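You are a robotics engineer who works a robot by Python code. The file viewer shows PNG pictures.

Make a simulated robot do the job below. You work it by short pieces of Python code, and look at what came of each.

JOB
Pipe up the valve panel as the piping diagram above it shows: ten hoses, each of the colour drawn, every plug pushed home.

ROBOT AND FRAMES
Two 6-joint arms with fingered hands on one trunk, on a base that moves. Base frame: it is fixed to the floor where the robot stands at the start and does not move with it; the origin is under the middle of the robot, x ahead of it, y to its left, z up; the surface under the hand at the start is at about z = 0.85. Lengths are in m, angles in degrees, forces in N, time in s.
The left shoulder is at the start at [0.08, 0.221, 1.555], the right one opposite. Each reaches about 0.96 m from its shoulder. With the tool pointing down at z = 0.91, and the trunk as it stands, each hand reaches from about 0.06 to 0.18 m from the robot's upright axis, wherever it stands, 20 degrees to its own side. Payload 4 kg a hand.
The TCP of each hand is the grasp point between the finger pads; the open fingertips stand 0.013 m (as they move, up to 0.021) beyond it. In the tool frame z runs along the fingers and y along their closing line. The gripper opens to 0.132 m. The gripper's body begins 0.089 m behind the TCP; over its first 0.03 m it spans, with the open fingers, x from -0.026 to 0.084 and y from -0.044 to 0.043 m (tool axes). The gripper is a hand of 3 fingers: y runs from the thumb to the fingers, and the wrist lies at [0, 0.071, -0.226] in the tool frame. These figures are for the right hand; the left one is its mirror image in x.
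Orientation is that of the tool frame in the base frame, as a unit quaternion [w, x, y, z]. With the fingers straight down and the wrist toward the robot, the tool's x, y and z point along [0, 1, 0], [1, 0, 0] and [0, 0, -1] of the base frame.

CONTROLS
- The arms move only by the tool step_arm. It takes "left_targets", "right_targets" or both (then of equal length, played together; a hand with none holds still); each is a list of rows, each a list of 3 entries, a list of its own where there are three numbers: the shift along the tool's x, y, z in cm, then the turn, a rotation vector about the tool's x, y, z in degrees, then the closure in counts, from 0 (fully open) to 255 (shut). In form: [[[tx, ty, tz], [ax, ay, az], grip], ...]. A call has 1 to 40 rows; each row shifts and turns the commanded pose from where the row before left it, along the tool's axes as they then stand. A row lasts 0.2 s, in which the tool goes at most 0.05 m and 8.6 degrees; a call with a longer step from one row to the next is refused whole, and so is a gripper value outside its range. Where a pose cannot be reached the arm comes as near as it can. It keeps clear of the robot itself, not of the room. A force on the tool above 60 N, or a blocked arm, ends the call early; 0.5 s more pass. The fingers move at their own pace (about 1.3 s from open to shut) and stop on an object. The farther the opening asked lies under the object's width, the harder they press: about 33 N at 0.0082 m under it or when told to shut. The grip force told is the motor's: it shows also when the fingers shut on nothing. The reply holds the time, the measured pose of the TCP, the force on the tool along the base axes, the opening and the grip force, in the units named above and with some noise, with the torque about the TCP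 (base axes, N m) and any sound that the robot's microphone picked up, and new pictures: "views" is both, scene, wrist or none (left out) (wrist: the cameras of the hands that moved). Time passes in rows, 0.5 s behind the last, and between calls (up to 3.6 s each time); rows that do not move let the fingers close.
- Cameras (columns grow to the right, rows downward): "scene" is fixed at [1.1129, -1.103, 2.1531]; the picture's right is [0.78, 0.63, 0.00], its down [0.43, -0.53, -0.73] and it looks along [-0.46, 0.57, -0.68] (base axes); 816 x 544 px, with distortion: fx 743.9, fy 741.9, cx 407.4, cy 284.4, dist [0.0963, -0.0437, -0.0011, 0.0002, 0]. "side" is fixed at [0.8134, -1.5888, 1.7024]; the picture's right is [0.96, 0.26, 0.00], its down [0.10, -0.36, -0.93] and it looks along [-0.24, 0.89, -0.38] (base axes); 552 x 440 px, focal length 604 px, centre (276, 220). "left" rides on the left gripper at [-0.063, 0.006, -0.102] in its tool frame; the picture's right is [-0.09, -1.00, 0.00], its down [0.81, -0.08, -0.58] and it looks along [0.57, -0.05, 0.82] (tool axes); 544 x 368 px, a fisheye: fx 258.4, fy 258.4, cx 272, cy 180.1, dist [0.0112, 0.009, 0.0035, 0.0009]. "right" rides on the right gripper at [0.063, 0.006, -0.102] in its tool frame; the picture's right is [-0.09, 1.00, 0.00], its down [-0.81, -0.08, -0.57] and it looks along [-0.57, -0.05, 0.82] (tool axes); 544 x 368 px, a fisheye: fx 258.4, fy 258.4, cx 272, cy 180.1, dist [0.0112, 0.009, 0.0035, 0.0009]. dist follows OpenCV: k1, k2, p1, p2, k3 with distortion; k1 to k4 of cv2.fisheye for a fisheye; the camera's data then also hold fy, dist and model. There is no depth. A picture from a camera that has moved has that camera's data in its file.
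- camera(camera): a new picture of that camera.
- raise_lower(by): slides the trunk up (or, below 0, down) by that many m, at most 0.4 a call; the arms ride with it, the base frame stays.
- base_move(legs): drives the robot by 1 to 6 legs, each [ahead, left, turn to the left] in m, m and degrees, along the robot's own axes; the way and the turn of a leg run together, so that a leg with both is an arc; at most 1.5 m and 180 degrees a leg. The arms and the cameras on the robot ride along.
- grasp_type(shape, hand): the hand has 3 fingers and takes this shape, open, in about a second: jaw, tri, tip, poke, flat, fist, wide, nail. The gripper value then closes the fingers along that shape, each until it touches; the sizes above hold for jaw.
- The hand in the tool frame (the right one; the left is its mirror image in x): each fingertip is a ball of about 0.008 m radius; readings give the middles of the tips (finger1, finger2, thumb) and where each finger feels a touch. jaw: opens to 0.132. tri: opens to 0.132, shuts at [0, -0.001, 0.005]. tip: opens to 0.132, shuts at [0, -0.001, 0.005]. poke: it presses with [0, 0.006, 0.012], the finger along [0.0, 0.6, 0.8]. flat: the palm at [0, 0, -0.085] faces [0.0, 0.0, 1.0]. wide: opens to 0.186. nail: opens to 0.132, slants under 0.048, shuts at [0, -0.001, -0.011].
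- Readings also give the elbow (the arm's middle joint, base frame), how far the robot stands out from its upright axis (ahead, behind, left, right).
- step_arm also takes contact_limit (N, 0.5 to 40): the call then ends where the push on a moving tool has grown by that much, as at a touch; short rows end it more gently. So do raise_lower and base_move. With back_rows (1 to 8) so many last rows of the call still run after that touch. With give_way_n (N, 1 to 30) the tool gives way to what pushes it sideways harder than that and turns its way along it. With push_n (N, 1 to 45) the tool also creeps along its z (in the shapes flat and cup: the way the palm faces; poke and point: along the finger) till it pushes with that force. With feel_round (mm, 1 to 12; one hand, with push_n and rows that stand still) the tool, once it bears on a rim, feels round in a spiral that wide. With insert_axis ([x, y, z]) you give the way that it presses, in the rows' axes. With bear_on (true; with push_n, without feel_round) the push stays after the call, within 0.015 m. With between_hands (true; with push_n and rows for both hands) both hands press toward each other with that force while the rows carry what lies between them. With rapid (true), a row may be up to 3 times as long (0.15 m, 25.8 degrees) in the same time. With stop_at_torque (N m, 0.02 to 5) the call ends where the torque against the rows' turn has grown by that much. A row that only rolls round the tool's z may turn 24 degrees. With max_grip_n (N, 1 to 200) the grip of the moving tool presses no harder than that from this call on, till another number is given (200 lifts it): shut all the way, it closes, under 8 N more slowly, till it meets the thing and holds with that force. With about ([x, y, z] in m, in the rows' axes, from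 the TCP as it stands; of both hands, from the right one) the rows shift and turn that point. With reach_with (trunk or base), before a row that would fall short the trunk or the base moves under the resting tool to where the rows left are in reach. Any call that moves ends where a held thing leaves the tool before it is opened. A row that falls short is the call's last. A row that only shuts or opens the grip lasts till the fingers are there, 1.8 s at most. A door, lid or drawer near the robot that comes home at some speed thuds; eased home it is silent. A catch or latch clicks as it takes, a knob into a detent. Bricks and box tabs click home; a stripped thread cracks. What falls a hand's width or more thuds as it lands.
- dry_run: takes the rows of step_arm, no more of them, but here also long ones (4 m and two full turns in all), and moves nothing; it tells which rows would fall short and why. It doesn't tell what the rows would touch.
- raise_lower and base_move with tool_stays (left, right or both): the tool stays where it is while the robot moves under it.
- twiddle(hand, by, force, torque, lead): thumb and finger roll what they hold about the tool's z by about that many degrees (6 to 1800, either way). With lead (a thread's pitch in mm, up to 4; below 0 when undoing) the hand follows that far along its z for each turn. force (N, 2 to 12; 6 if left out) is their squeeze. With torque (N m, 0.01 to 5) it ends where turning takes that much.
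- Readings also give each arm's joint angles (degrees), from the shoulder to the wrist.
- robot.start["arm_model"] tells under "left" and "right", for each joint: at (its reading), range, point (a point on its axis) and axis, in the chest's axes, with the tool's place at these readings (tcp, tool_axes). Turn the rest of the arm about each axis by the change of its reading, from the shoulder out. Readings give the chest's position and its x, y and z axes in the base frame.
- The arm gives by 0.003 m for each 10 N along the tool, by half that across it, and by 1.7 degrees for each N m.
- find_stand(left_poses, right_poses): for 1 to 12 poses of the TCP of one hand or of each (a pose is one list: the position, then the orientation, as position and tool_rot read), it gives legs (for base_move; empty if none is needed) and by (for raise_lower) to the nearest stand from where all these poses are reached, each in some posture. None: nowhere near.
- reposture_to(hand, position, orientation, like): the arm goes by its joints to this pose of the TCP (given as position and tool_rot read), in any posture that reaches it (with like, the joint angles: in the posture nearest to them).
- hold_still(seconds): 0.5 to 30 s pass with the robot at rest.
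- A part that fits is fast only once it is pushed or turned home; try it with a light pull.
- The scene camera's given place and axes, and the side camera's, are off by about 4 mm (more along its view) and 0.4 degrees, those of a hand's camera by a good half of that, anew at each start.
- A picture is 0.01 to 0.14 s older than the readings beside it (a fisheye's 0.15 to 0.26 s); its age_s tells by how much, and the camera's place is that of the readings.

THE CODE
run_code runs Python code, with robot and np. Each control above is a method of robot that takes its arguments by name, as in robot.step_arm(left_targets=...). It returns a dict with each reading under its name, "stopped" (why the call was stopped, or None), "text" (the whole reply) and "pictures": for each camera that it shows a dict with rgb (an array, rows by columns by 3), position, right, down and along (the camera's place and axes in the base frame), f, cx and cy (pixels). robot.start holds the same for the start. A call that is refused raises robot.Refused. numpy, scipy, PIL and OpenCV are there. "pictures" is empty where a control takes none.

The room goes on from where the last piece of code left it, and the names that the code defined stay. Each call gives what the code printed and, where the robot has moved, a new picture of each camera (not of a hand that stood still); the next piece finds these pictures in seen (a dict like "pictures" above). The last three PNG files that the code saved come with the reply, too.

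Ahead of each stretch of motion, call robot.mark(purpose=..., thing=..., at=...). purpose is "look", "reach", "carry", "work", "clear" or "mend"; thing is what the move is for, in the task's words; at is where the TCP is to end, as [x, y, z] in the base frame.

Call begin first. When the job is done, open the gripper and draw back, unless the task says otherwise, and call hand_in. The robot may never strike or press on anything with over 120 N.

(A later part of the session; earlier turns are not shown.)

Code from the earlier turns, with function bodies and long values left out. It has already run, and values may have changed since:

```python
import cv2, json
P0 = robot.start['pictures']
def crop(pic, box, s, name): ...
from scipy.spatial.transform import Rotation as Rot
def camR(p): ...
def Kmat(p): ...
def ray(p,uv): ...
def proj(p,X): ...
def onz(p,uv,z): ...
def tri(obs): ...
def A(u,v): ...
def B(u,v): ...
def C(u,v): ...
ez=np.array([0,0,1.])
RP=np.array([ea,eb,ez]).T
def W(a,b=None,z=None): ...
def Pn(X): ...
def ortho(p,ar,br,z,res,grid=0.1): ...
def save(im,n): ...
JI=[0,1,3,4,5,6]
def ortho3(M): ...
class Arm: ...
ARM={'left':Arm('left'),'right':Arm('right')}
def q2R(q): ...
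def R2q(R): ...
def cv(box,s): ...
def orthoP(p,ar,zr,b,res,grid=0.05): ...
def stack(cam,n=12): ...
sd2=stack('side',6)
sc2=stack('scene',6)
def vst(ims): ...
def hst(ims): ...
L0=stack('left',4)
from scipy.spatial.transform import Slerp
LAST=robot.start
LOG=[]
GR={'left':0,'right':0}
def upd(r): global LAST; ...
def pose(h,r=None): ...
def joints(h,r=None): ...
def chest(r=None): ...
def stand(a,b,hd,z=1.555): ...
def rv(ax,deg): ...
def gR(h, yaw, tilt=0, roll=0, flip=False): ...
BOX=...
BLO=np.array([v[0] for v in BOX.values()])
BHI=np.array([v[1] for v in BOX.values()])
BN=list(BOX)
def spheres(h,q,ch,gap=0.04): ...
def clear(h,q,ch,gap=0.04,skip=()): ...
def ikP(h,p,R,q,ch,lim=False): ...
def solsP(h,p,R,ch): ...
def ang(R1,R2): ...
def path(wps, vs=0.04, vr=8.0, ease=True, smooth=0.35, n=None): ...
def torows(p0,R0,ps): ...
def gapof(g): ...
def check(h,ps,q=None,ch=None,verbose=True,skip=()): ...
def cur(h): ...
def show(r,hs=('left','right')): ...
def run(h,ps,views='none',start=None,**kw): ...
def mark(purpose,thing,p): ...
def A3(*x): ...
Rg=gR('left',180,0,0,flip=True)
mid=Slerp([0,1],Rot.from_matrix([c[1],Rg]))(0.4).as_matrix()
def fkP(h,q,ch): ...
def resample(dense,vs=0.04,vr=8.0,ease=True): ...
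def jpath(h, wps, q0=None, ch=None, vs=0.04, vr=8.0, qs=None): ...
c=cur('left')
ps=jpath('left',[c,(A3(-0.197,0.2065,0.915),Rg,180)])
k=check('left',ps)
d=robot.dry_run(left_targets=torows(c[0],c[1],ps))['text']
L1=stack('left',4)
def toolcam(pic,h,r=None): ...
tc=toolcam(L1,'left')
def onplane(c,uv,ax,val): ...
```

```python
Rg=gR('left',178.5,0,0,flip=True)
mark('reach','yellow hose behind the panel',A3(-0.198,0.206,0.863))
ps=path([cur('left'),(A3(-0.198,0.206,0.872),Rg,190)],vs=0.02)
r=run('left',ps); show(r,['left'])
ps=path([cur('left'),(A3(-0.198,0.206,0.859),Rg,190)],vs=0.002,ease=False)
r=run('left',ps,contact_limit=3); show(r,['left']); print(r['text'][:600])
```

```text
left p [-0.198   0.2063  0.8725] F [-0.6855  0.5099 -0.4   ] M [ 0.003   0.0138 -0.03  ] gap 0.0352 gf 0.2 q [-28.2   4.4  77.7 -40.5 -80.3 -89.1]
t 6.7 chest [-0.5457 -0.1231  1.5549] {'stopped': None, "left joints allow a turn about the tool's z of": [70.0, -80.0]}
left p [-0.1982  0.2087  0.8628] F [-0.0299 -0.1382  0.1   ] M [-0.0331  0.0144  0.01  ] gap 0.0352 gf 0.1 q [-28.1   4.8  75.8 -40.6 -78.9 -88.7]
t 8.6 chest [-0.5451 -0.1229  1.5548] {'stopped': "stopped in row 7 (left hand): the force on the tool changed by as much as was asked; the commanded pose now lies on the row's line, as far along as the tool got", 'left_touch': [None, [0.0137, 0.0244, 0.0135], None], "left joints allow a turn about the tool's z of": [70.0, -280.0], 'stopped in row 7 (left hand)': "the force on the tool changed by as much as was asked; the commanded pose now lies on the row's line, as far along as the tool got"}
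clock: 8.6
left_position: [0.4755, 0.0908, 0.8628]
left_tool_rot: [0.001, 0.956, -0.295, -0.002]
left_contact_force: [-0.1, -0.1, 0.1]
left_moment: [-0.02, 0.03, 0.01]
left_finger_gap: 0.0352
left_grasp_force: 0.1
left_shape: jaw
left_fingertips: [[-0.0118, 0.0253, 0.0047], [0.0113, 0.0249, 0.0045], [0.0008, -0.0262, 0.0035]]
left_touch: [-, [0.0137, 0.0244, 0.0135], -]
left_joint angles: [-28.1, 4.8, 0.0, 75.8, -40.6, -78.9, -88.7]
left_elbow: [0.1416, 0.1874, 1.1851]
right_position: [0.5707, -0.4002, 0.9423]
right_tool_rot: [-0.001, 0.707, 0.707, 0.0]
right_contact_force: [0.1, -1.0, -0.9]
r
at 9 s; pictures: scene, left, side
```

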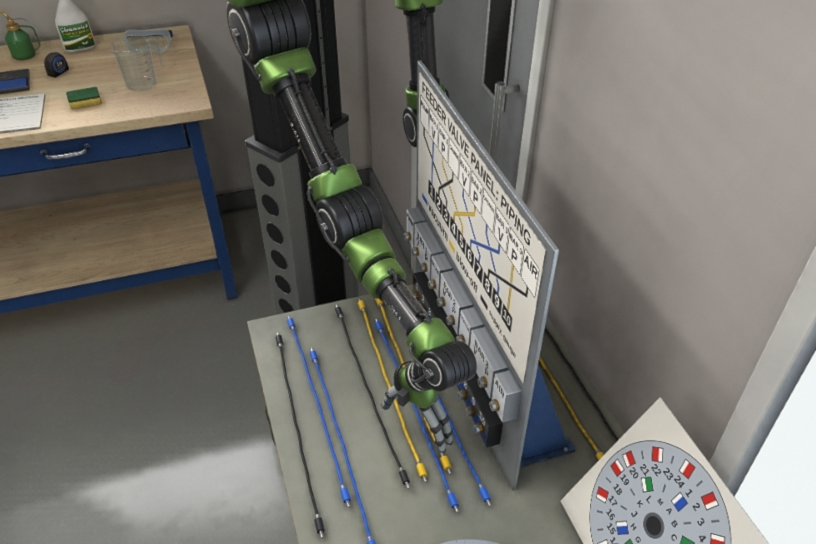

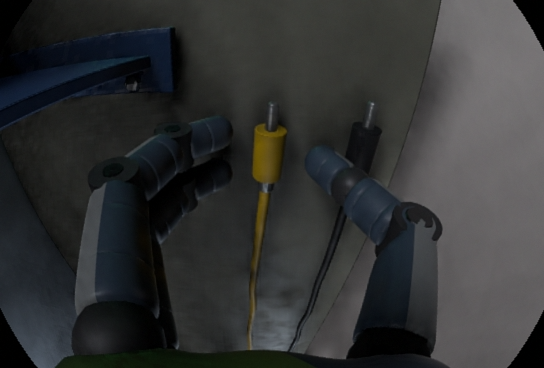

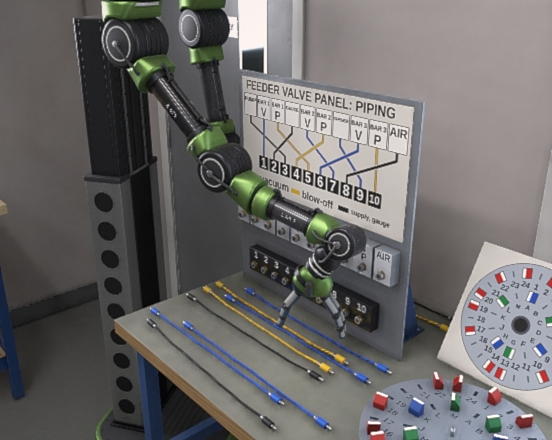

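```python
L2=seen['left']; tc=toolcam(L2,'left'); print(tc['position'], Pn(L2['position']))
mark('reach','yellow hose behind the panel',A3(-0.198,0.206,0.863))
r=upd(robot.step_arm(left_targets=[[[0,0,0],[0,0,0],255]],views='wrist')); GR['left']=255
show(r,['left']); print(r['left_fingertips'],r.get('left_touch')); L3=r['pictures']['left']; print(Pn(L3['position']))
crop(L3,(120,60,420,280),4,'a.png')
if 0.009<r['left_finger_gap']<0.017:
    mark('carry','yellow hose',A3(-0.185,0.206,0.96))
    ps=path([(A3(-0.198,0.206,0.863),Rg,255),(A3(-0.19,0.206,0.96),Rg,255)],vs=0.025)
    r=run('left',ps,start=(A3(-0.198,0.206,0.863),Rg),views='wrist'); show(r,['left']); print(r['left_fingertips'],r.get('left_touch'))
    L4=r['pictures']['left'];print(Pn(L4['position'])); crop(L4,(120,60,420,368),4,'b.png')
```

```text
[-0.062   0.0067 -0.1035] [-0.26    0.204   0.9665]
left p [-0.1986  0.2086  0.8629] F [-0.9975  0.071  -0.5   ] M [-0.0108  0.0168 -0.01  ] gap 0.0123 gf 33.1 q [-28.1   4.8  75.9 -40.7 -78.9 -88.6]
t 10.3 chest [-0.5456 -0.1231  1.5549] {'stopped': None, 'left_mean force': [0.2, 0.03, 0.08], 'left_touch': [[-0.0119, 0.0059, 0.0053], [0.0118, 0.0063, 0.0047], [-0.0001, -0.0084, 0.0038]], 'right_mean force': [-0.06, -0.06, 0.03], "left joints allow a turn about the tool's z of": [70.0, -280.0]}
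[[-0.0123, 0.011, 0.0053], [0.012, 0.0105, 0.0056], [-0.0001, -0.0124, 0.0023]] [[-0.0119, 0.0059, 0.0053], [0.0118, 0.0063, 0.0047], [-0.0001, -0.0084, 0.0038]]
[-0.2604  0.2037  0.9667]
left p [-0.1892  0.2083  0.9602] F [-0.9489 -0.3736 -0.2   ] M [ 0.0084  0.0054 -0.05  ] gap 0.0122 gf 32.7 q [-28.3   3.7  93.2 -39.7 -91.1 -99.4]
t 12.1 chest [-0.5456 -0.1232  1.5549] {'stopped': None, 'left_touch': [[-0.0123, 0.0054, 0.0054], [0.0127, 0.0053, 0.0059], [0.0003, -0.0081, 0.0037]], "left joints allow a turn about the tool's z of": [60.0, -40.0]}
[[-0.0123, 0.011, 0.0053], [0.012, 0.0105, 0.0056], [-0.0001, -0.0124, 0.0023]] [[-0.0123, 0.0054, 0.0054], [0.0127, 0.0053, 0.0059], [0.0003, -0.0081, 0.0037]]
[-0.2538  0.2035  1.0634]
at 12 s; pictures: scene, left, side, a.png, b.png
```

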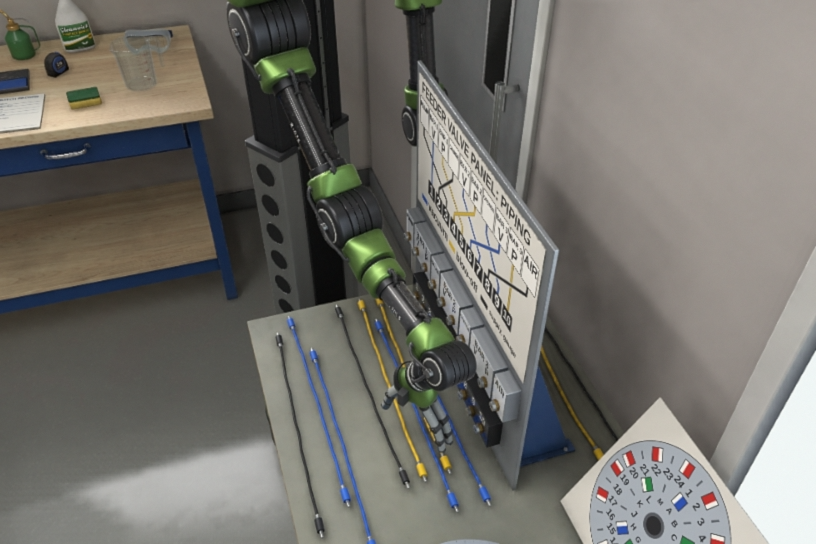

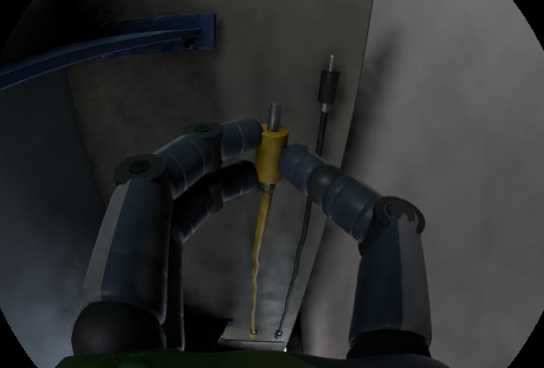

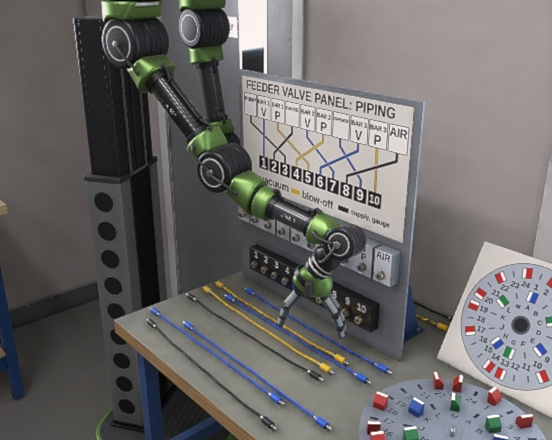

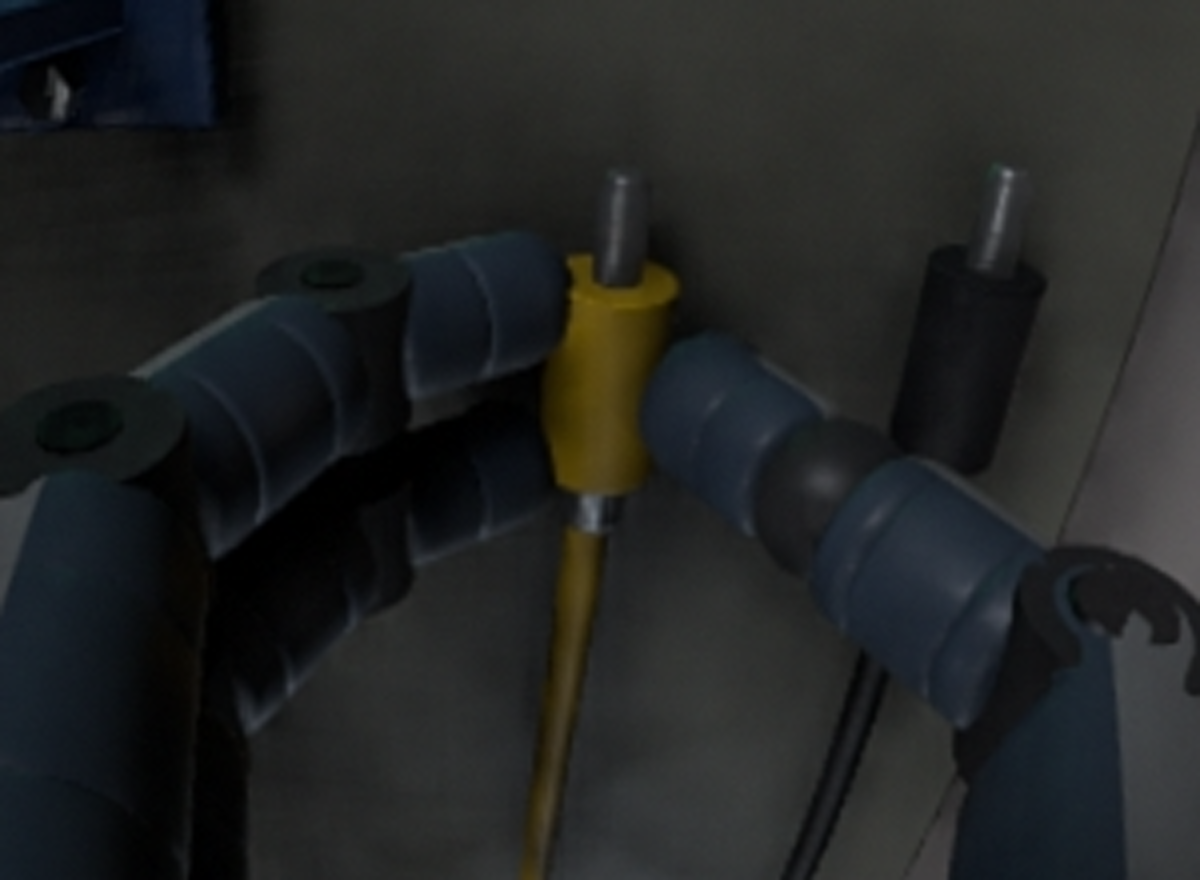

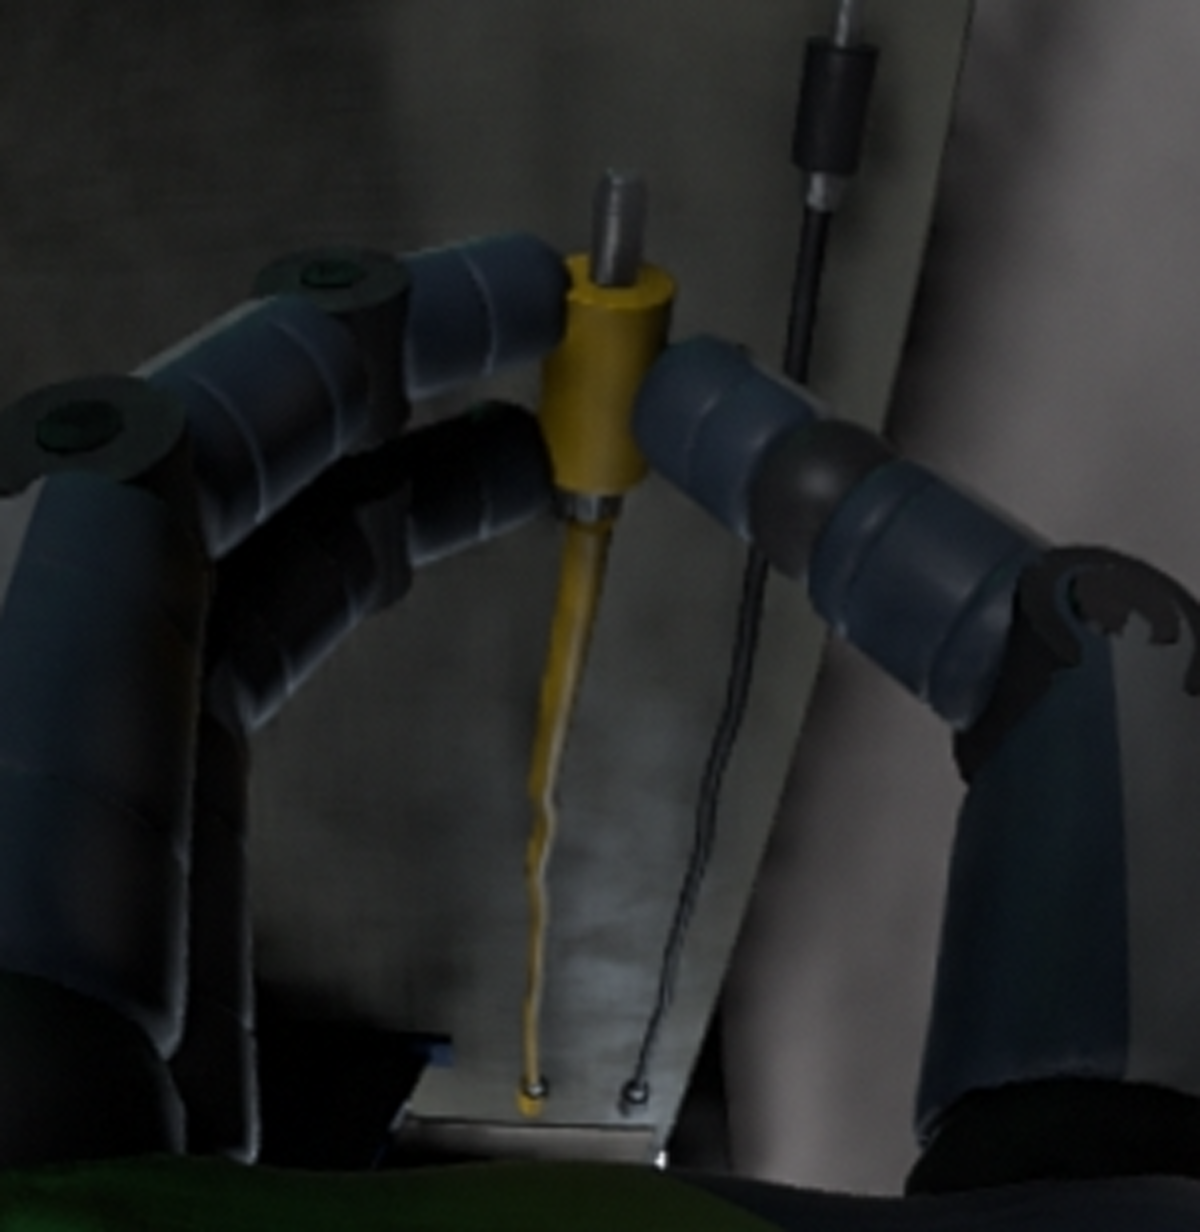

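```python
s1=stack('scene',3); d1=stack('side',3)
save(vst([orthoP(sc2,(-0.25,0.4),(0.80,1.0),0.2,0.0006),orthoP(s1,(-0.25,0.4),(0.80,1.0),0.2,0.0006),orthoP(sd2,(-0.25,0.4),(0.80,1.0),0.2,0.0006),orthoP(d1,(-0.25,0.4),(0.80,1.0),0.2,0.0006)]),'a.png')
```

```text
at 12 s; pictures: a.png
```

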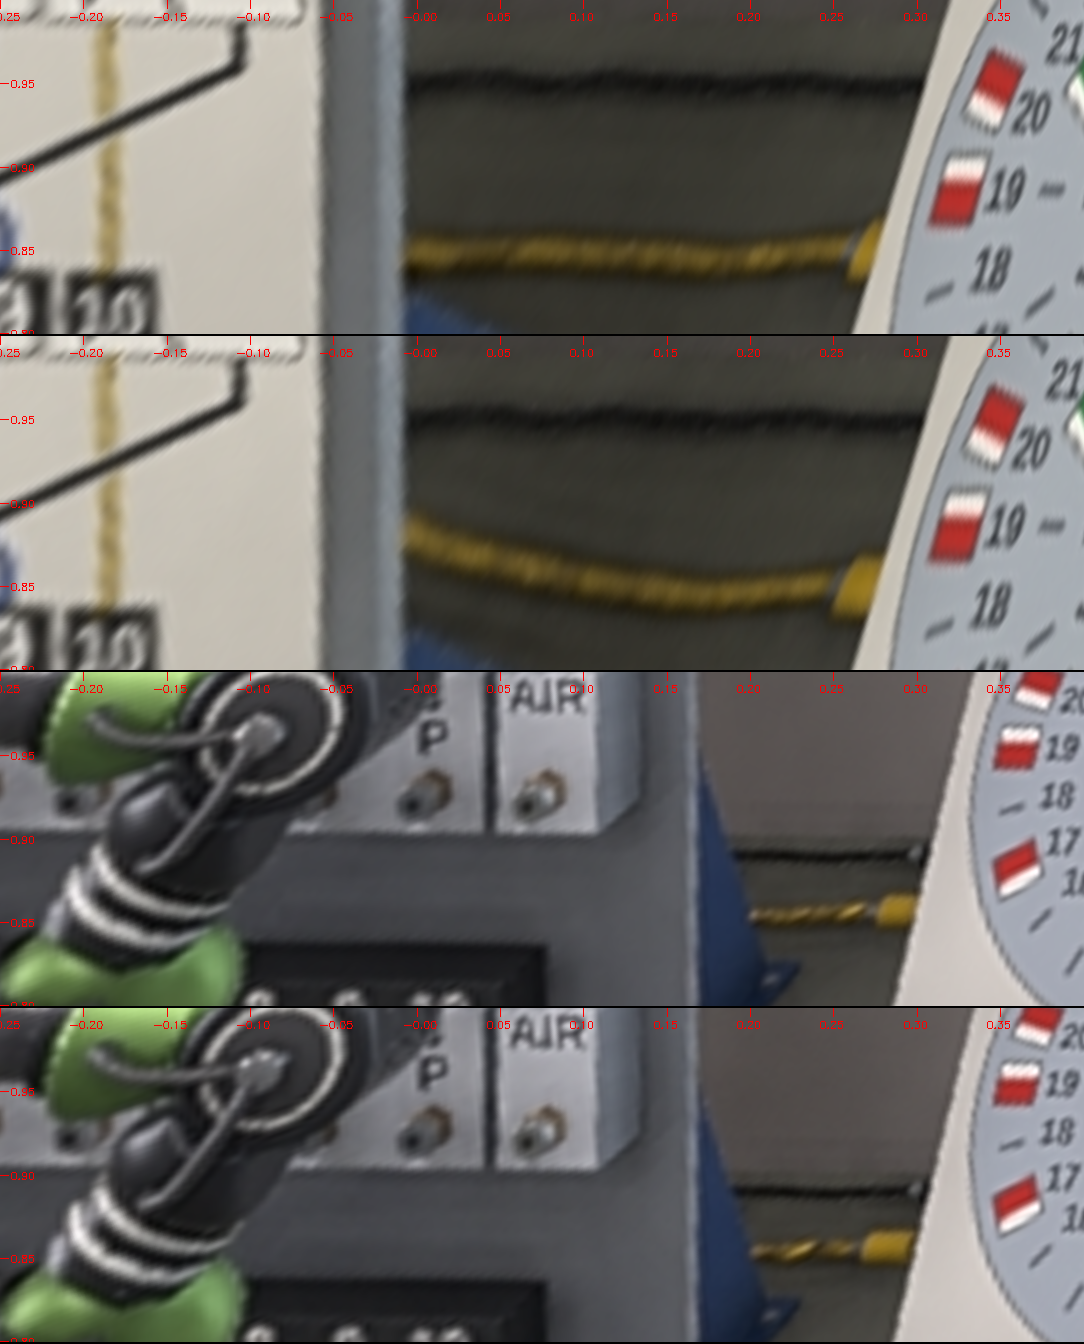

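```python
from scipy.integrate import solve_ivp
from scipy.optimize import brentq
def hang(th0,Lg3=1.65e-3,L=0.44,mp=0.3):
    # cantilever under own weight; th0 exit angle above horizontal; mp = end plug weight in hose metres
    def f(s,y): return [y[1],(s+mp)*np.cos(y[0])/Lg3,np.cos(y[0]),np.sin(y[0])]
    def sh(te): return solve_ivp(f,[0,L+0.022],[te,0,0,0],rtol=1e-7,atol=1e-9)
    e=brentq(lambda e:sh(-np.pi/2+10**e).y[0,-1]-np.radians(th0),-4,-0.75)
    s=sh(-np.pi/2+10**e); return s.y[2,-1]+0.022,s.y[3,-1]
for mp in (0.1,0.3):
    for th in(-30,0,15,30):
        try: print(mp,th,hang(th,mp=mp))
        except Exception as ex: print(mp,th,ex)
ch=chest(); res=[]
for a in(-0.16,-0.2,-0.24):
  for b in(0.2,0.23):
    for pit in(0,10,20,30):
      for rol in(-10,0,10,20):
        for yaw in(0,-15):
          R=rv(ez,yaw)@rv([0,-1,0],pit)@rv([1,0,0],rol)@gR('left',180,0,0,True)
          q,e=ikP('left',A3(a,b,1.30),R,joints('left'),ch)
          c=clear('left',q,ch,0.014)
          if e<1e-3 and ARM['left'].margin(q)>3 and c[0]>0.02: res.append((a,b,pit,rol,yaw,round(ARM['left'].margin(q)),round(c[0],3),c[1],c[2],np.round(q)))
for x in sorted(res,key=lambda x:(x[2],x[0]))[:25]: print(x)
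```

```text
0.1 -30 (np.float64(0.08199106719399739), np.float64(-0.4466036600681511))
0.1 0 (np.float64(0.10732695076199822), np.float64(-0.4282436945537907))
0.1 15 (np.float64(0.11811306809265426), np.float64(-0.4168198756347295))
0.1 30 (np.float64(0.1274215868289158), np.float64(-0.4041213364675012))
0.3 -30 (np.float64(0.07120841712739388), np.float64(-0.44909174573366667))
0.3 0 (np.float64(0.09179787724736402), np.float64(-0.43373413384693277))
0.3 15 (np.float64(0.10047083438924087), np.float64(-0.424201042987579))
0.3 30 (np.float64(0.10787010920568715), np.float64(-0.4136279664457066))
(-0.24, 0.23, 0, 20, -15, 4, np.float64(0.02), 'wrist', 'panel', array([ -35.,   15.,  137.,  -65., -111., -151.]))
(-0.24, 0.23, 10, 20, -15, 4, np.float64(0.027), 'wrist', 'panel', array([ -34.,   11.,  143.,  -60., -108., -143.]))
(-0.2, 0.23, 10, 20, -15, 8, np.float64(0.027), 'wrist', 'panel', array([ -34.,   15.,  136.,  -59., -107., -140.]))
(-0.16, 0.23, 10, 20, -15, 10, np.float64(0.027), 'wrist', 'panel', array([ -33.,   20.,  129.,  -58., -105., -138.]))
(-0.2, 0.2, 20, 10, -15, 3, np.float64(0.04), 'wrist', 'panel', array([ -31.,   14.,  141.,  -46., -112., -133.]))
(-0.2, 0.23, 20, 10, -15, 5, np.float64(0.061), 'hand', 'wall', array([ -25.,   15.,  141.,  -42., -110., -134.]))
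(-0.2, 0.23, 20, 20, -15, 6, np.float64(0.034), 'wrist', 'panel', array([ -32.,   11.,  141.,  -54., -103., -131.]))
(-0.16, 0.2, 20, 10, -15, 5, np.float64(0.039), 'wrist', 'panel', array([ -31.,   18.,  134.,  -46., -110., -130.]))
(-0.16, 0.23, 20, 10, -15, 7, np.float64(0.061), 'hand', 'wall', array([ -26.,   19.,  134.,  -42., -108., -132.]))
(-0.16, 0.23, 20, 20, -15, 13, np.float64(0.034), 'wrist', 'panel', array([ -32.,   15.,  134.,  -53., -101., -129.]))
(-0.2, 0.23, 30, 10, 0, 5, np.float64(0.048), 'wrist', 'panel', array([ -30.,   11.,  142.,  -52., -109., -117.]))
(-0.16, 0.2, 30, 0, -15, 6, np.float64(0.066), 'hand', 'wall', array([ -23.,   16.,  139.,  -26., -109., -123.]))
(-0.16, 0.2, 30, 10, -15, 8, np.float64(0.045), 'wrist', 'panel', array([ -30.,   13.,  139.,  -40., -104., -122.]))
(-0.16, 0.23, 30, 0, 0, 3, np.float64(0.052), 'hand', 'wall', array([ -23.,   17.,  136.,  -38., -112., -116.]))
(-0.16, 0.23, 30, 0, -15, 7, np.float64(0.036), 'hand', 'wall', array([ -17.,   16.,  137.,  -22., -108., -125.]))
(-0.16, 0.23, 30, 10, 0, 7, np.float64(0.048), 'wrist', 'panel', array([ -30.,   15.,  135.,  -52., -108., -115.]))
(-0.16, 0.23, 30, 10, -15, 8, np.float64(0.057), 'hand', 'wall', array([ -24.,   13.,  139.,  -36., -102., -124.]))
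(-0.16, 0.23, 30, 20, -15, 9, np.float64(0.041), 'wrist', 'panel', array([ -31.,   10.,  138.,  -49.,  -96., -120.]))
at 12 s; pictures: none, as the robot has not moved
```

```python
CMD={'left':(A3(-0.19,0.206,0.96),Rg),'right':pose('right')}
def cur(h): return (CMD[h][0],CMD[h][1],GR[h])
def run(h,ps,views='none',**kw):
    rows=torows(CMD[h][0],CMD[h][1],ps)
    for i in range(0,len(rows),40):
        r=upd(robot.step_arm(**{h+'_targets':rows[i:i+40]},views=views if i+40>=len(rows) else 'none',**kw))
        if r['stopped']: break
    GR[h]=rows[-1][2]
    CMD[h]=pose(h) if r['stopped'] else (ps[-1][0],ps[-1][1])
    return r
def dry(h,ps):
    rows=torows(CMD[h][0],CMD[h][1],ps)[:40]
    t=robot.dry_run(**{h+'_targets':rows})['text'].split('\n')[0]; print(t); return 'every row is in reach' in t
def Rlift(pit,rol,yaw): return rv(ez,yaw)@rv([0,-1,0],pit)@rv([1,0,0],rol)@gR('left',180,0,0,True)
ps=path([cur('left'),(A3(-0.16,0.21,1.15),Rlift(14,5,-8),255),(A3(-0.11,0.215,1.34),Rlift(25,13,-15),255)],vs=0.03)
k=check('left',ps)
if dry('left',ps) and k['clear']>0.02 and k['margin']>2:
    mark('carry','yellow hose',ps[-1][0])
    r=run('left',ps); show(r,['left'])
```

```text
left n 15 ikerr 0.0000 margin 8.7@14 [ -30.   26.  129.  -45. -106. -128.] maxstep 5 clear 0.030 wrist-braceL3@0 end [ -30.   26.  129.  -45. -106. -128.]
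every row is in reach
left p [-0.1119  0.2155  1.3419] F [-1.0031 -0.2895 -0.3   ] M [-0.0103  0.0529  0.03  ] gap 0.0122 gf 33.1 q [ -29.9   25.5  130.1  -45.3 -107.1 -128.9]
t 15.5 chest [-0.545  -0.1232  1.5549] {'stopped': None, 'left_touch': [[-0.0107, 0.0066, 0.006], [0.0116, 0.0066, 0.0051], [-0.0007, -0.0089, 0.0051]], "left joints allow a turn about the tool's z of": [50.0, -10.0]}
at 16 s; pictures: scene, left, side
```

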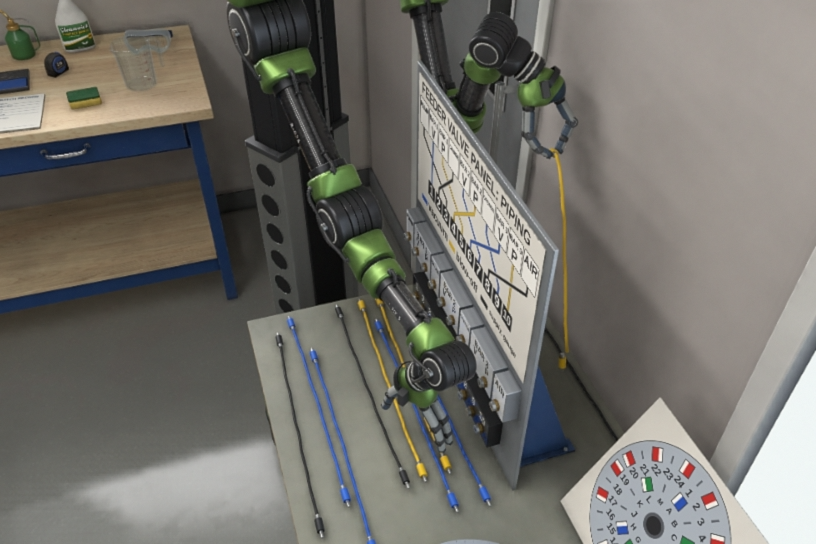

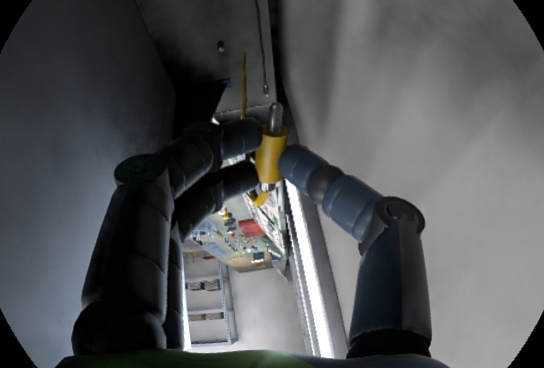

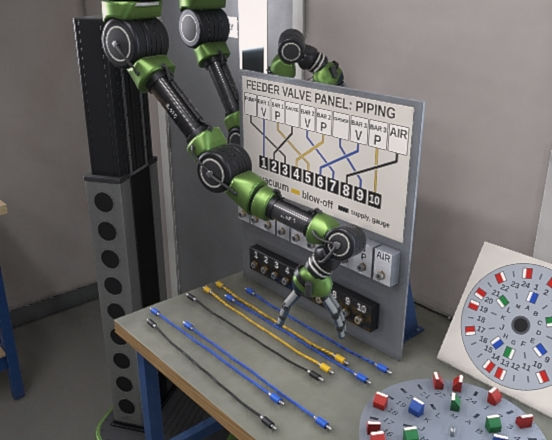

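```python
s1=robot.camera(camera='scene')['pictures']['scene']; L5=robot.camera(camera='left')['pictures']['left']
crop(s1,(490,60,620,420),3.5,'a.png'); crop(L5,(180,0,340,230),5,'b.png')
X,e=tri([(s1,(562,360)),(L5,(245,52))]); print(Pn(X),e)
def chest_after(legs,ch=None,n=12):
    pc,Rc=ch or chest(); out=[]
    for x,y,t in legs:
        for i in range(n):
            Rh=rv(ez,t/n/2)@Rc; pc=pc+Rh@A3(x/n,y/n,0); Rc=rv(ez,t/n)@Rc; out.append((pc.copy(),Rc.copy()))
    return out
def check_drive(legs,extra=[],ch=None,qs=None):
    ch=ch or chest(); C=chest_after(legs,ch)
    for h in('left','right'):
        q=qs[h] if qs else joints(h)
        cl=[clear(h,q,c,max(gapof(GR[h]),0.014)) for c in C]; i=int(np.argmin([c[0] for c in cl])); print(h,'clear',cl[i],i,'end tcp',fkP(h,q,C[-1])[0])
    for X in extra:
        loc=ch[1].T@(X-ch[0]); P=np.array([c[0]+c[1]@loc for c in C])
        d=np.linalg.norm(np.maximum(0,np.maximum(BLO[None]-P[:,None],P[:,None]-BHI[None])),axis=2); d[:,BN.index('table')]=9
        i,j=np.unravel_index(d.argmin(),d.shape); print('extra',d[i,j],BN[j],i,P[11::12])
    print('base',[(c[0][:2],round(np.degrees(np.arctan2(c[1][1,0],c[1][0,0])),1)) for c in C[11::12]])
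    return C[-1]
def leg_to(ch,a,b,hd):
    # one leg (constant body twist) from the chest pose ch to (a,b,heading)
    h0=np.degrees(np.arctan2(ch[1][1,0],ch[1][0,0])); t=(hd-h0+180)%360-180
    d=rv(ez,-(h0+t/2))@(A3(a,b,0)-A3(ch[0][0],ch[0][1],0)); k=1 if abs(t)<1e-3 else np.radians(t/2)/np.sin(np.radians(t/2))
    return [float(d[0]*k),float(d[1]*k),float(t)]
def legs_via(pts,ch=None):
    ch=ch or chest(); L=[]
    for p in pts:
        l=leg_to(ch,*p); L.append(l); ch=chest_after([l],ch)[-1]
    return L
legs=legs_via([(-0.96,-0.17,32.8),(-0.96,-0.22,5),(-0.58,-0.28,0)]); print(legs)
check_drive(legs,[Pn(X),Pn(X)+A3(0,0,0.3)])
```

```text
[0.0853 0.2038 0.9418] [array([ 2.9, -0.3]), array([-2.9, -0.7])]
[[-0.3742341821133419, 0.1854438680194523, -9.453773768086648e-05], [-0.016358114929889207, -0.04777193748788626, -27.799999999999983], [0.3771410567525039, -0.07653914580331919, -5.0]]
left clear (np.float64(0.05194144530725919), 'wrist', 'panel') 1 end tcp [-0.0357 -0.2276  1.3441]
right clear (np.float64(0.02295987560794341), 'wrist', 'topblk') 0 end tcp [-0.0179 -0.6771  0.9448]
extra 0.0 panel 16 [[-0.3298  0.157   0.9432]
 [-0.25   -0.2247  0.9432]
 [ 0.1269 -0.3466  0.9419]]
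extra 0.0 panel 16 [[-0.3298  0.157   1.2432]
 [-0.25   -0.2247  1.2432]
 [ 0.1269 -0.3466  1.2419]]
base [(array([-0.96, -0.17]), np.float64(32.8)), (array([-0.96, -0.22]), np.float64(5.0)), (array([-0.58, -0.28]), np.float64(0.0))]
at 21 s; pictures: a.png, b.png
```

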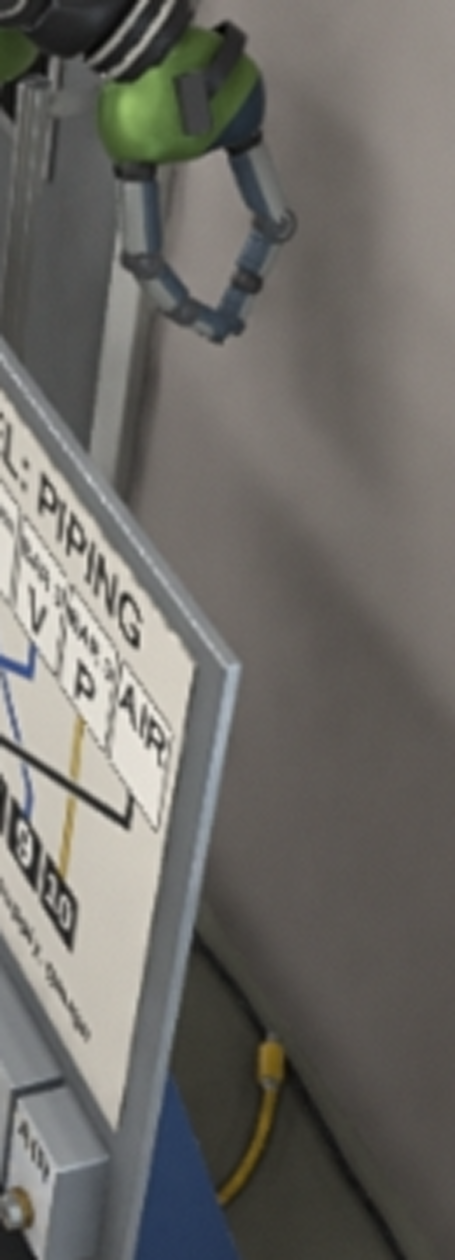

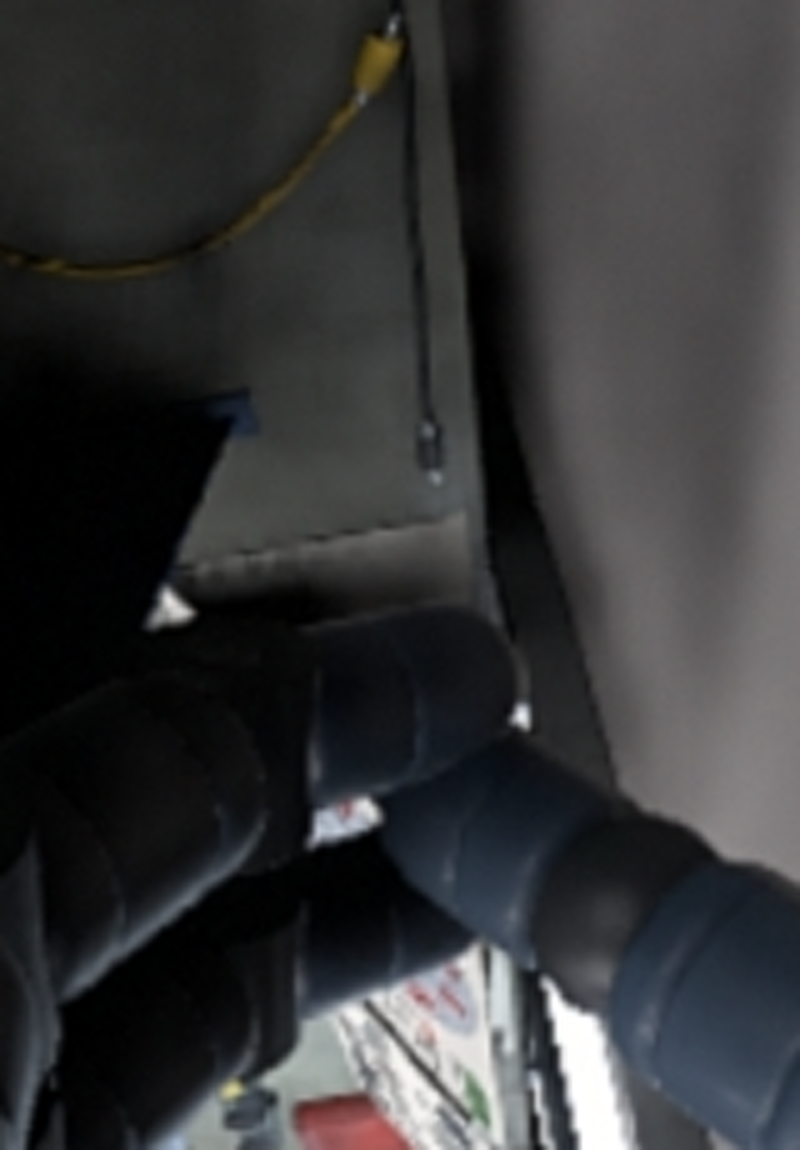

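```python
r=upd(robot.hold_still(seconds=0.5)); print(r['text'])
L5=stack('left',4); s1=stack('scene',3)
g=lambda im,ga=0.6:(255*(im/255.)**ga).astype(np.uint8)
save(g(cv2.resize(L5['rgb'],None,fx=2.4,fy=2.4,interpolation=cv2.INTER_CUBIC)),'a.png')
save(g(vst([ortho(L5,(-0.35,0.4),(-0.02,0.32),0.855,0.0007,0.05),ortho(s1,(-0.35,0.4),(-0.02,0.32),0.855,0.0007,0.05)])),'b.png')
```

```text
clock: 21.4
left_position: [0.5516, 0.0497, 1.342]
left_tool_rot: [-0.012, 0.896, -0.371, 0.242]
left_contact_force: [-0.5, 0.7, -0.4]
left_mean force: [0.1, -0.01, -0.3]
left_moment: [-0.02, 0.05, -0.01]
left_finger_gap: 0.0
left_grasp_force: 32.7
left_shape: jaw
left_fingertips: [[-0.0118, -0.0026, 0.0016], [0.012, -0.0016, 0.0018], [-0.0008, 0.0023, -0.0014]]
left_joint angles: [-29.9, 25.4, 0.0, 130.1, -45.3, -107.1, -128.8]
left_elbow: [0.2499, 0.1251, 1.2314]
right_position: [0.5695, -0.401, 0.9417]
right_tool_rot: [-0.001, 0.707, 0.707, 0.0]
right_contact_force: [0.9, -0.2, 0.6]
right_mean force: [-0.02, 0.2, 0.03]
right_moment: [0.01, -0.02, -0.02]
right_finger_gap: 0.1321
right_grasp_force: 0.1
right_shape: jaw
right_fingertips: [[0.0124, 0.0735, 0.0052], [-0.0122, 0.0739, 0.0043], [-0.0004, -0.0752, 0.0048]]
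right_joint angles: [17.7, 37.6, 0.0, 39.9, -12.5, -115.6, -19.3]
right_elbow: [0.3268, -0.2999, 1.2792]
trunk travel left (down, up): [-0.808, 0.032]
robot x, y, heading: [-0.0019, 0.0024, -0.0]
stands out: [0.703, 0.29, 0.317, 0.45]
chest position: [0.004, -0.0002, 1.5549]
chest axes: [[1.0, 0.0, -0.0029], [0.0, 1.0, 0.0011], [0.0029, -0.0011, 1.0]]
at 21 s; pictures: scene, left, side, a.png, b.png
```

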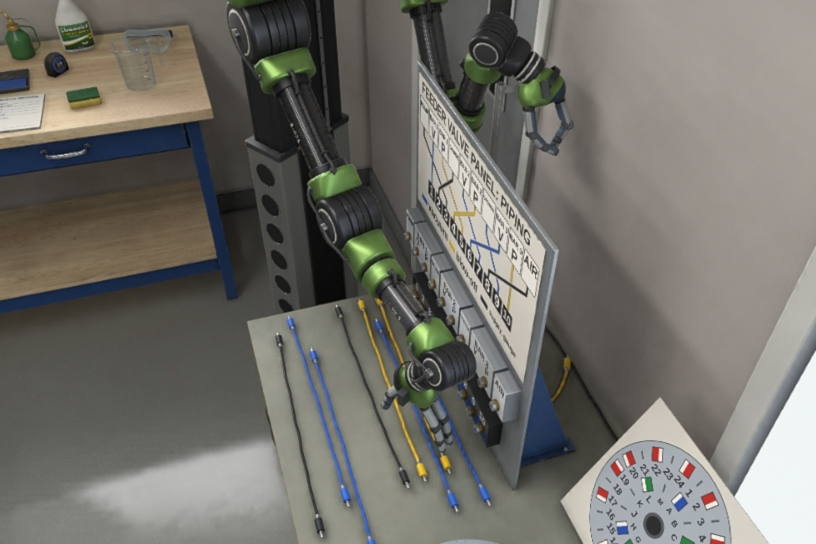

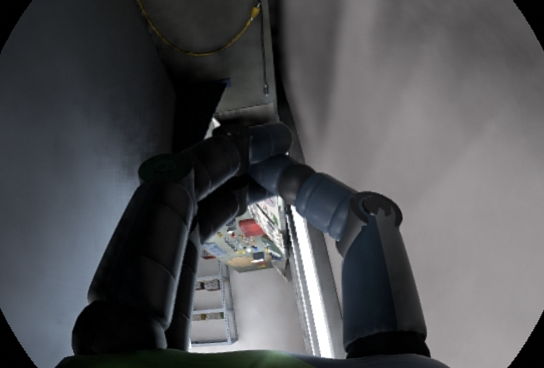

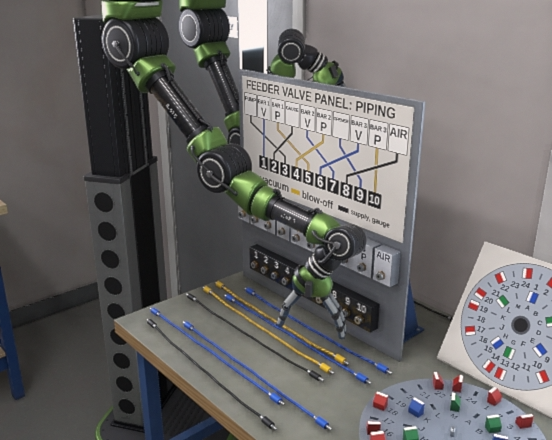

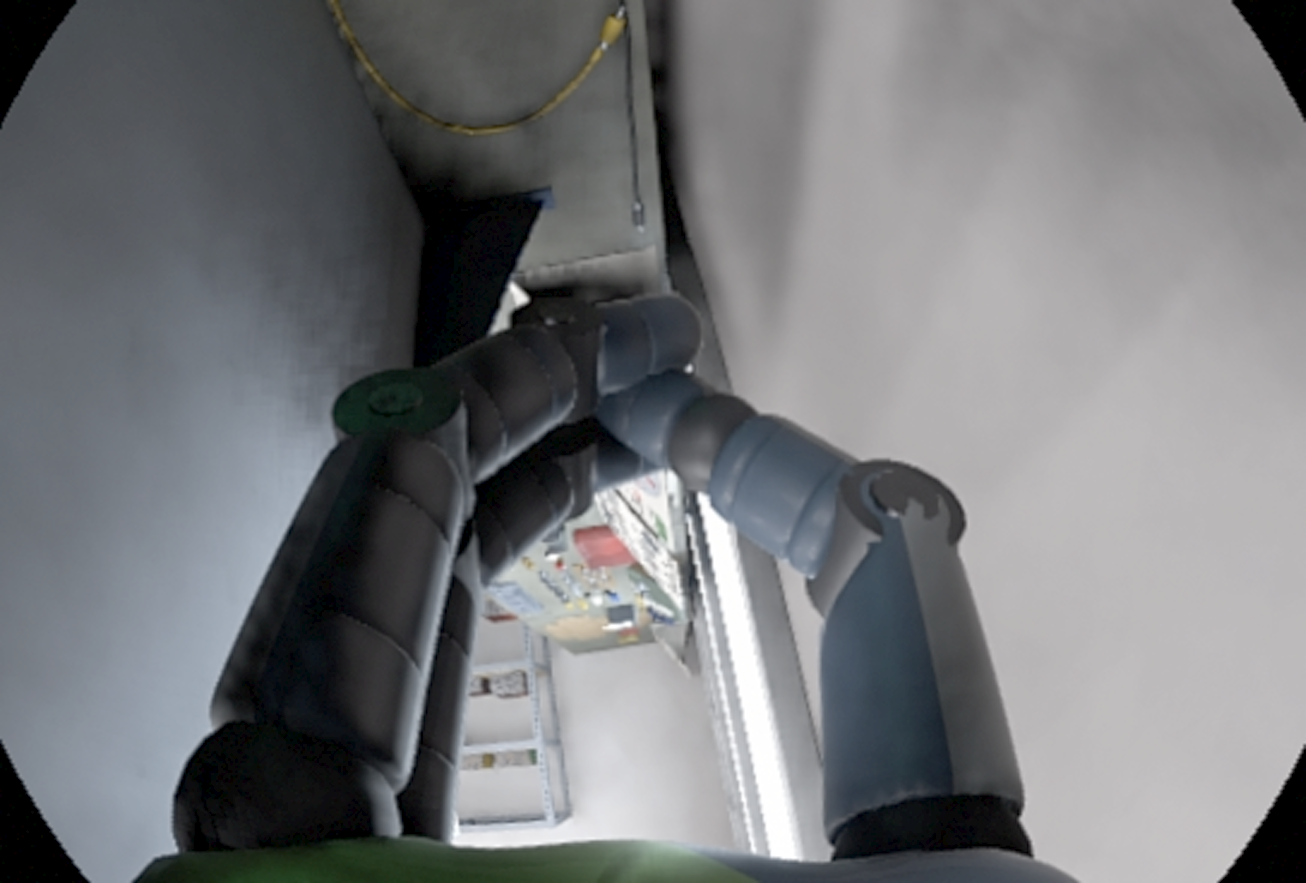

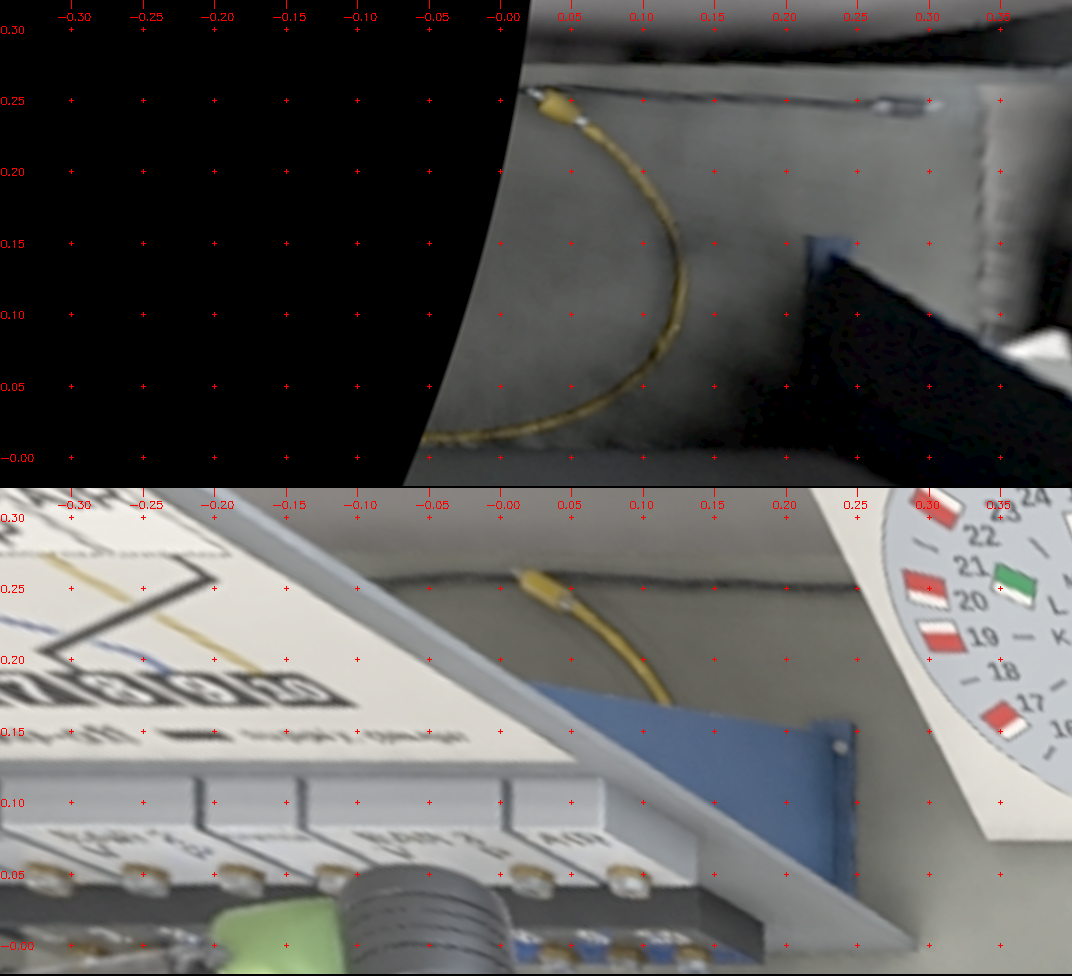

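```python
for l in LOG: print(l['clock'],l['left_fingertips'],l.get('left_touch'),l['left_finger_gap'],l['left_moment'],l.get('left_mean force'))
mark('mend','yellow hose behind the panel',pose('left')[0])
r=upd(robot.grasp_type(shape='nail',hand='left')); GR['left']=0
print(r['left_fingertips'],r['left_finger_gap'],r['stopped'],[k for k in r if k not in robot.start])
```

```text
5.0 [[-0.0119, 0.0277, 0.0056], [0.0119, 0.0272, 0.0053], [-0.0006, -0.0284, 0.0049]] None 0.0387 [-0.03, 0.01, 0.02] None
6.7 [[-0.0118, 0.0253, 0.0047], [0.0113, 0.0249, 0.0045], [0.0001, -0.0272, 0.0043]] None 0.0352 [0.01, 0.01, -0.03] None
8.6 [[-0.0118, 0.0253, 0.0047], [0.0113, 0.0249, 0.0045], [0.0008, -0.0262, 0.0035]] [None, [0.0137, 0.0244, 0.0135], None] 0.0352 [-0.02, 0.03, 0.01] None
10.3 [[-0.0123, 0.011, 0.0053], [0.012, 0.0105, 0.0056], [-0.0001, -0.0124, 0.0023]] [[-0.0119, 0.0059, 0.0053], [0.0118, 0.0063, 0.0047], [-0.0001, -0.0084, 0.0038]] 0.0123 [0.0, 0.02, -0.01] [0.2, 0.03, 0.08]
12.1 [[-0.0123, 0.011, 0.0053], [0.012, 0.0105, 0.0056], [-0.0001, -0.0124, 0.0023]] [[-0.0123, 0.0054, 0.0054], [0.0127, 0.0053, 0.0059], [0.0003, -0.0081, 0.0037]] 0.0122 [0.01, 0.0, -0.05] None
15.5 [[-0.0121, 0.0112, 0.0045], [0.012, 0.0105, 0.0056], [-0.0001, -0.0124, 0.0023]] [[-0.0107, 0.0066, 0.006], [0.0116, 0.0066, 0.0051], [-0.0007, -0.0089, 0.0051]] 0.0122 [0.02, 0.05, 0.03] None
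21.4 [[-0.0118, -0.0026, 0.0016], [0.012, -0.0016, 0.0018], [-0.0008, 0.0023, -0.0014]] None 0.0 [-0.02, 0.05, -0.01] [0.1, -0.01, -0.3]
[[-0.0118, 0.0653, 0.0098], [0.0114, 0.0654, 0.008], [-0.0001, -0.0671, 0.0067]] 0.1307 None []
at 22 s; pictures: scene, left, side
```

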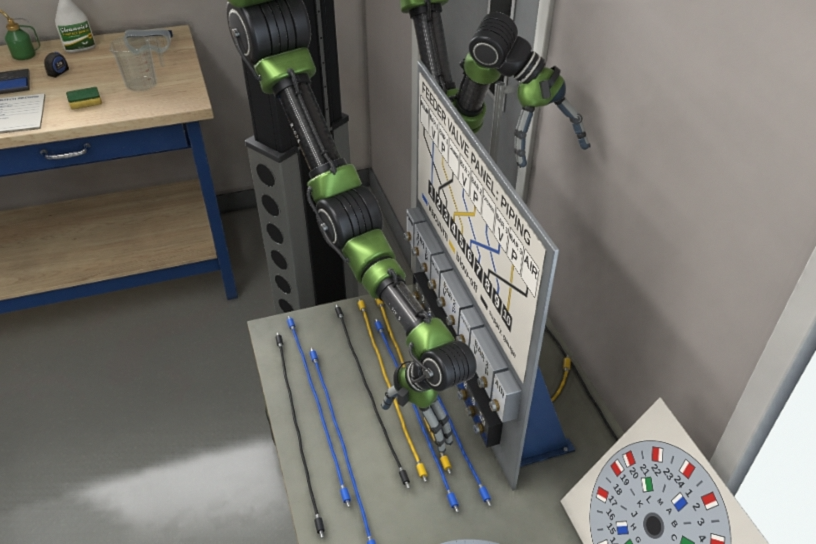

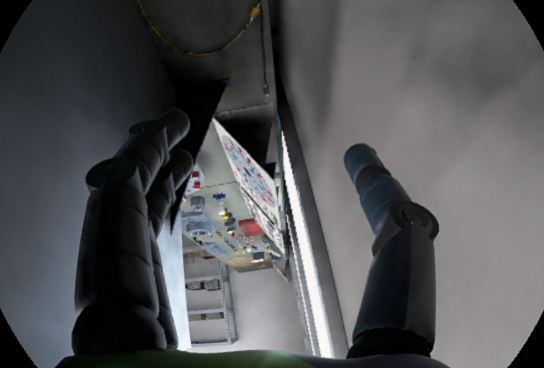

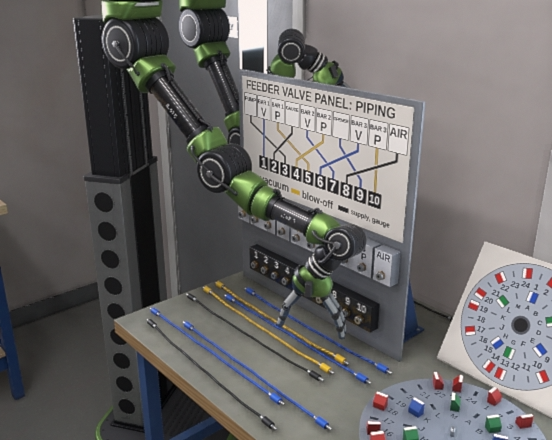

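```python
Rg=gR('left',180,0,0,flip=True)
ps=path([cur('left'),(A3(-0.16,0.215,1.12),Rlift(10,3,-5),190),(A3(-0.204,0.251,0.885),Rg,203)],vs=0.04)
k=check('left',ps)
if dry('left',ps) and k['clear']>0.01 and k['margin']>2:
    mark('reach','black hose behind the panel',ps[-1][0])
    r=run('left',ps); show(r,['left']); print(r['left_fingertips'])
    L6=stack('left',4); G=lambda im,ga=0.65:(255*(im/255.)**ga).astype(np.uint8)
    crop(G(L6['rgb']),(80,60,460,300),3.5,'a.png')
    save(G(ortho(L6,(-0.28,-0.12),(0.2,0.3),0.857,0.0002,0.01)),'b.png')
```

```text
left n 14 ikerr 0.0000 margin 8.8@0 [ -30.   24.  128.  -45. -106. -127.] maxstep 7 clear 0.031 hand-wall@13 end [-22.   5.  79. -40. -78. -94.]
every row is in reach
left p [-0.2046  0.2519  0.8885] F [ 0.7565  0.4875 -1.    ] M [ 0.0331 -0.0144  0.01  ] gap 0.0271 gf 0.0 q [-21.8   3.9  80.8 -40.1 -78.4 -95.2]
t 25.7 chest [-0.5457 -0.123   1.5549] {'stopped': None, "left joints allow a turn about the tool's z of": [60.0, -80.0]}
[[-0.0128, 0.0221, -0.0103], [0.0125, 0.021, -0.0117], [-0.0001, -0.023, -0.0121]]
at 26 s; pictures: scene, left, side, a.png, b.png
```

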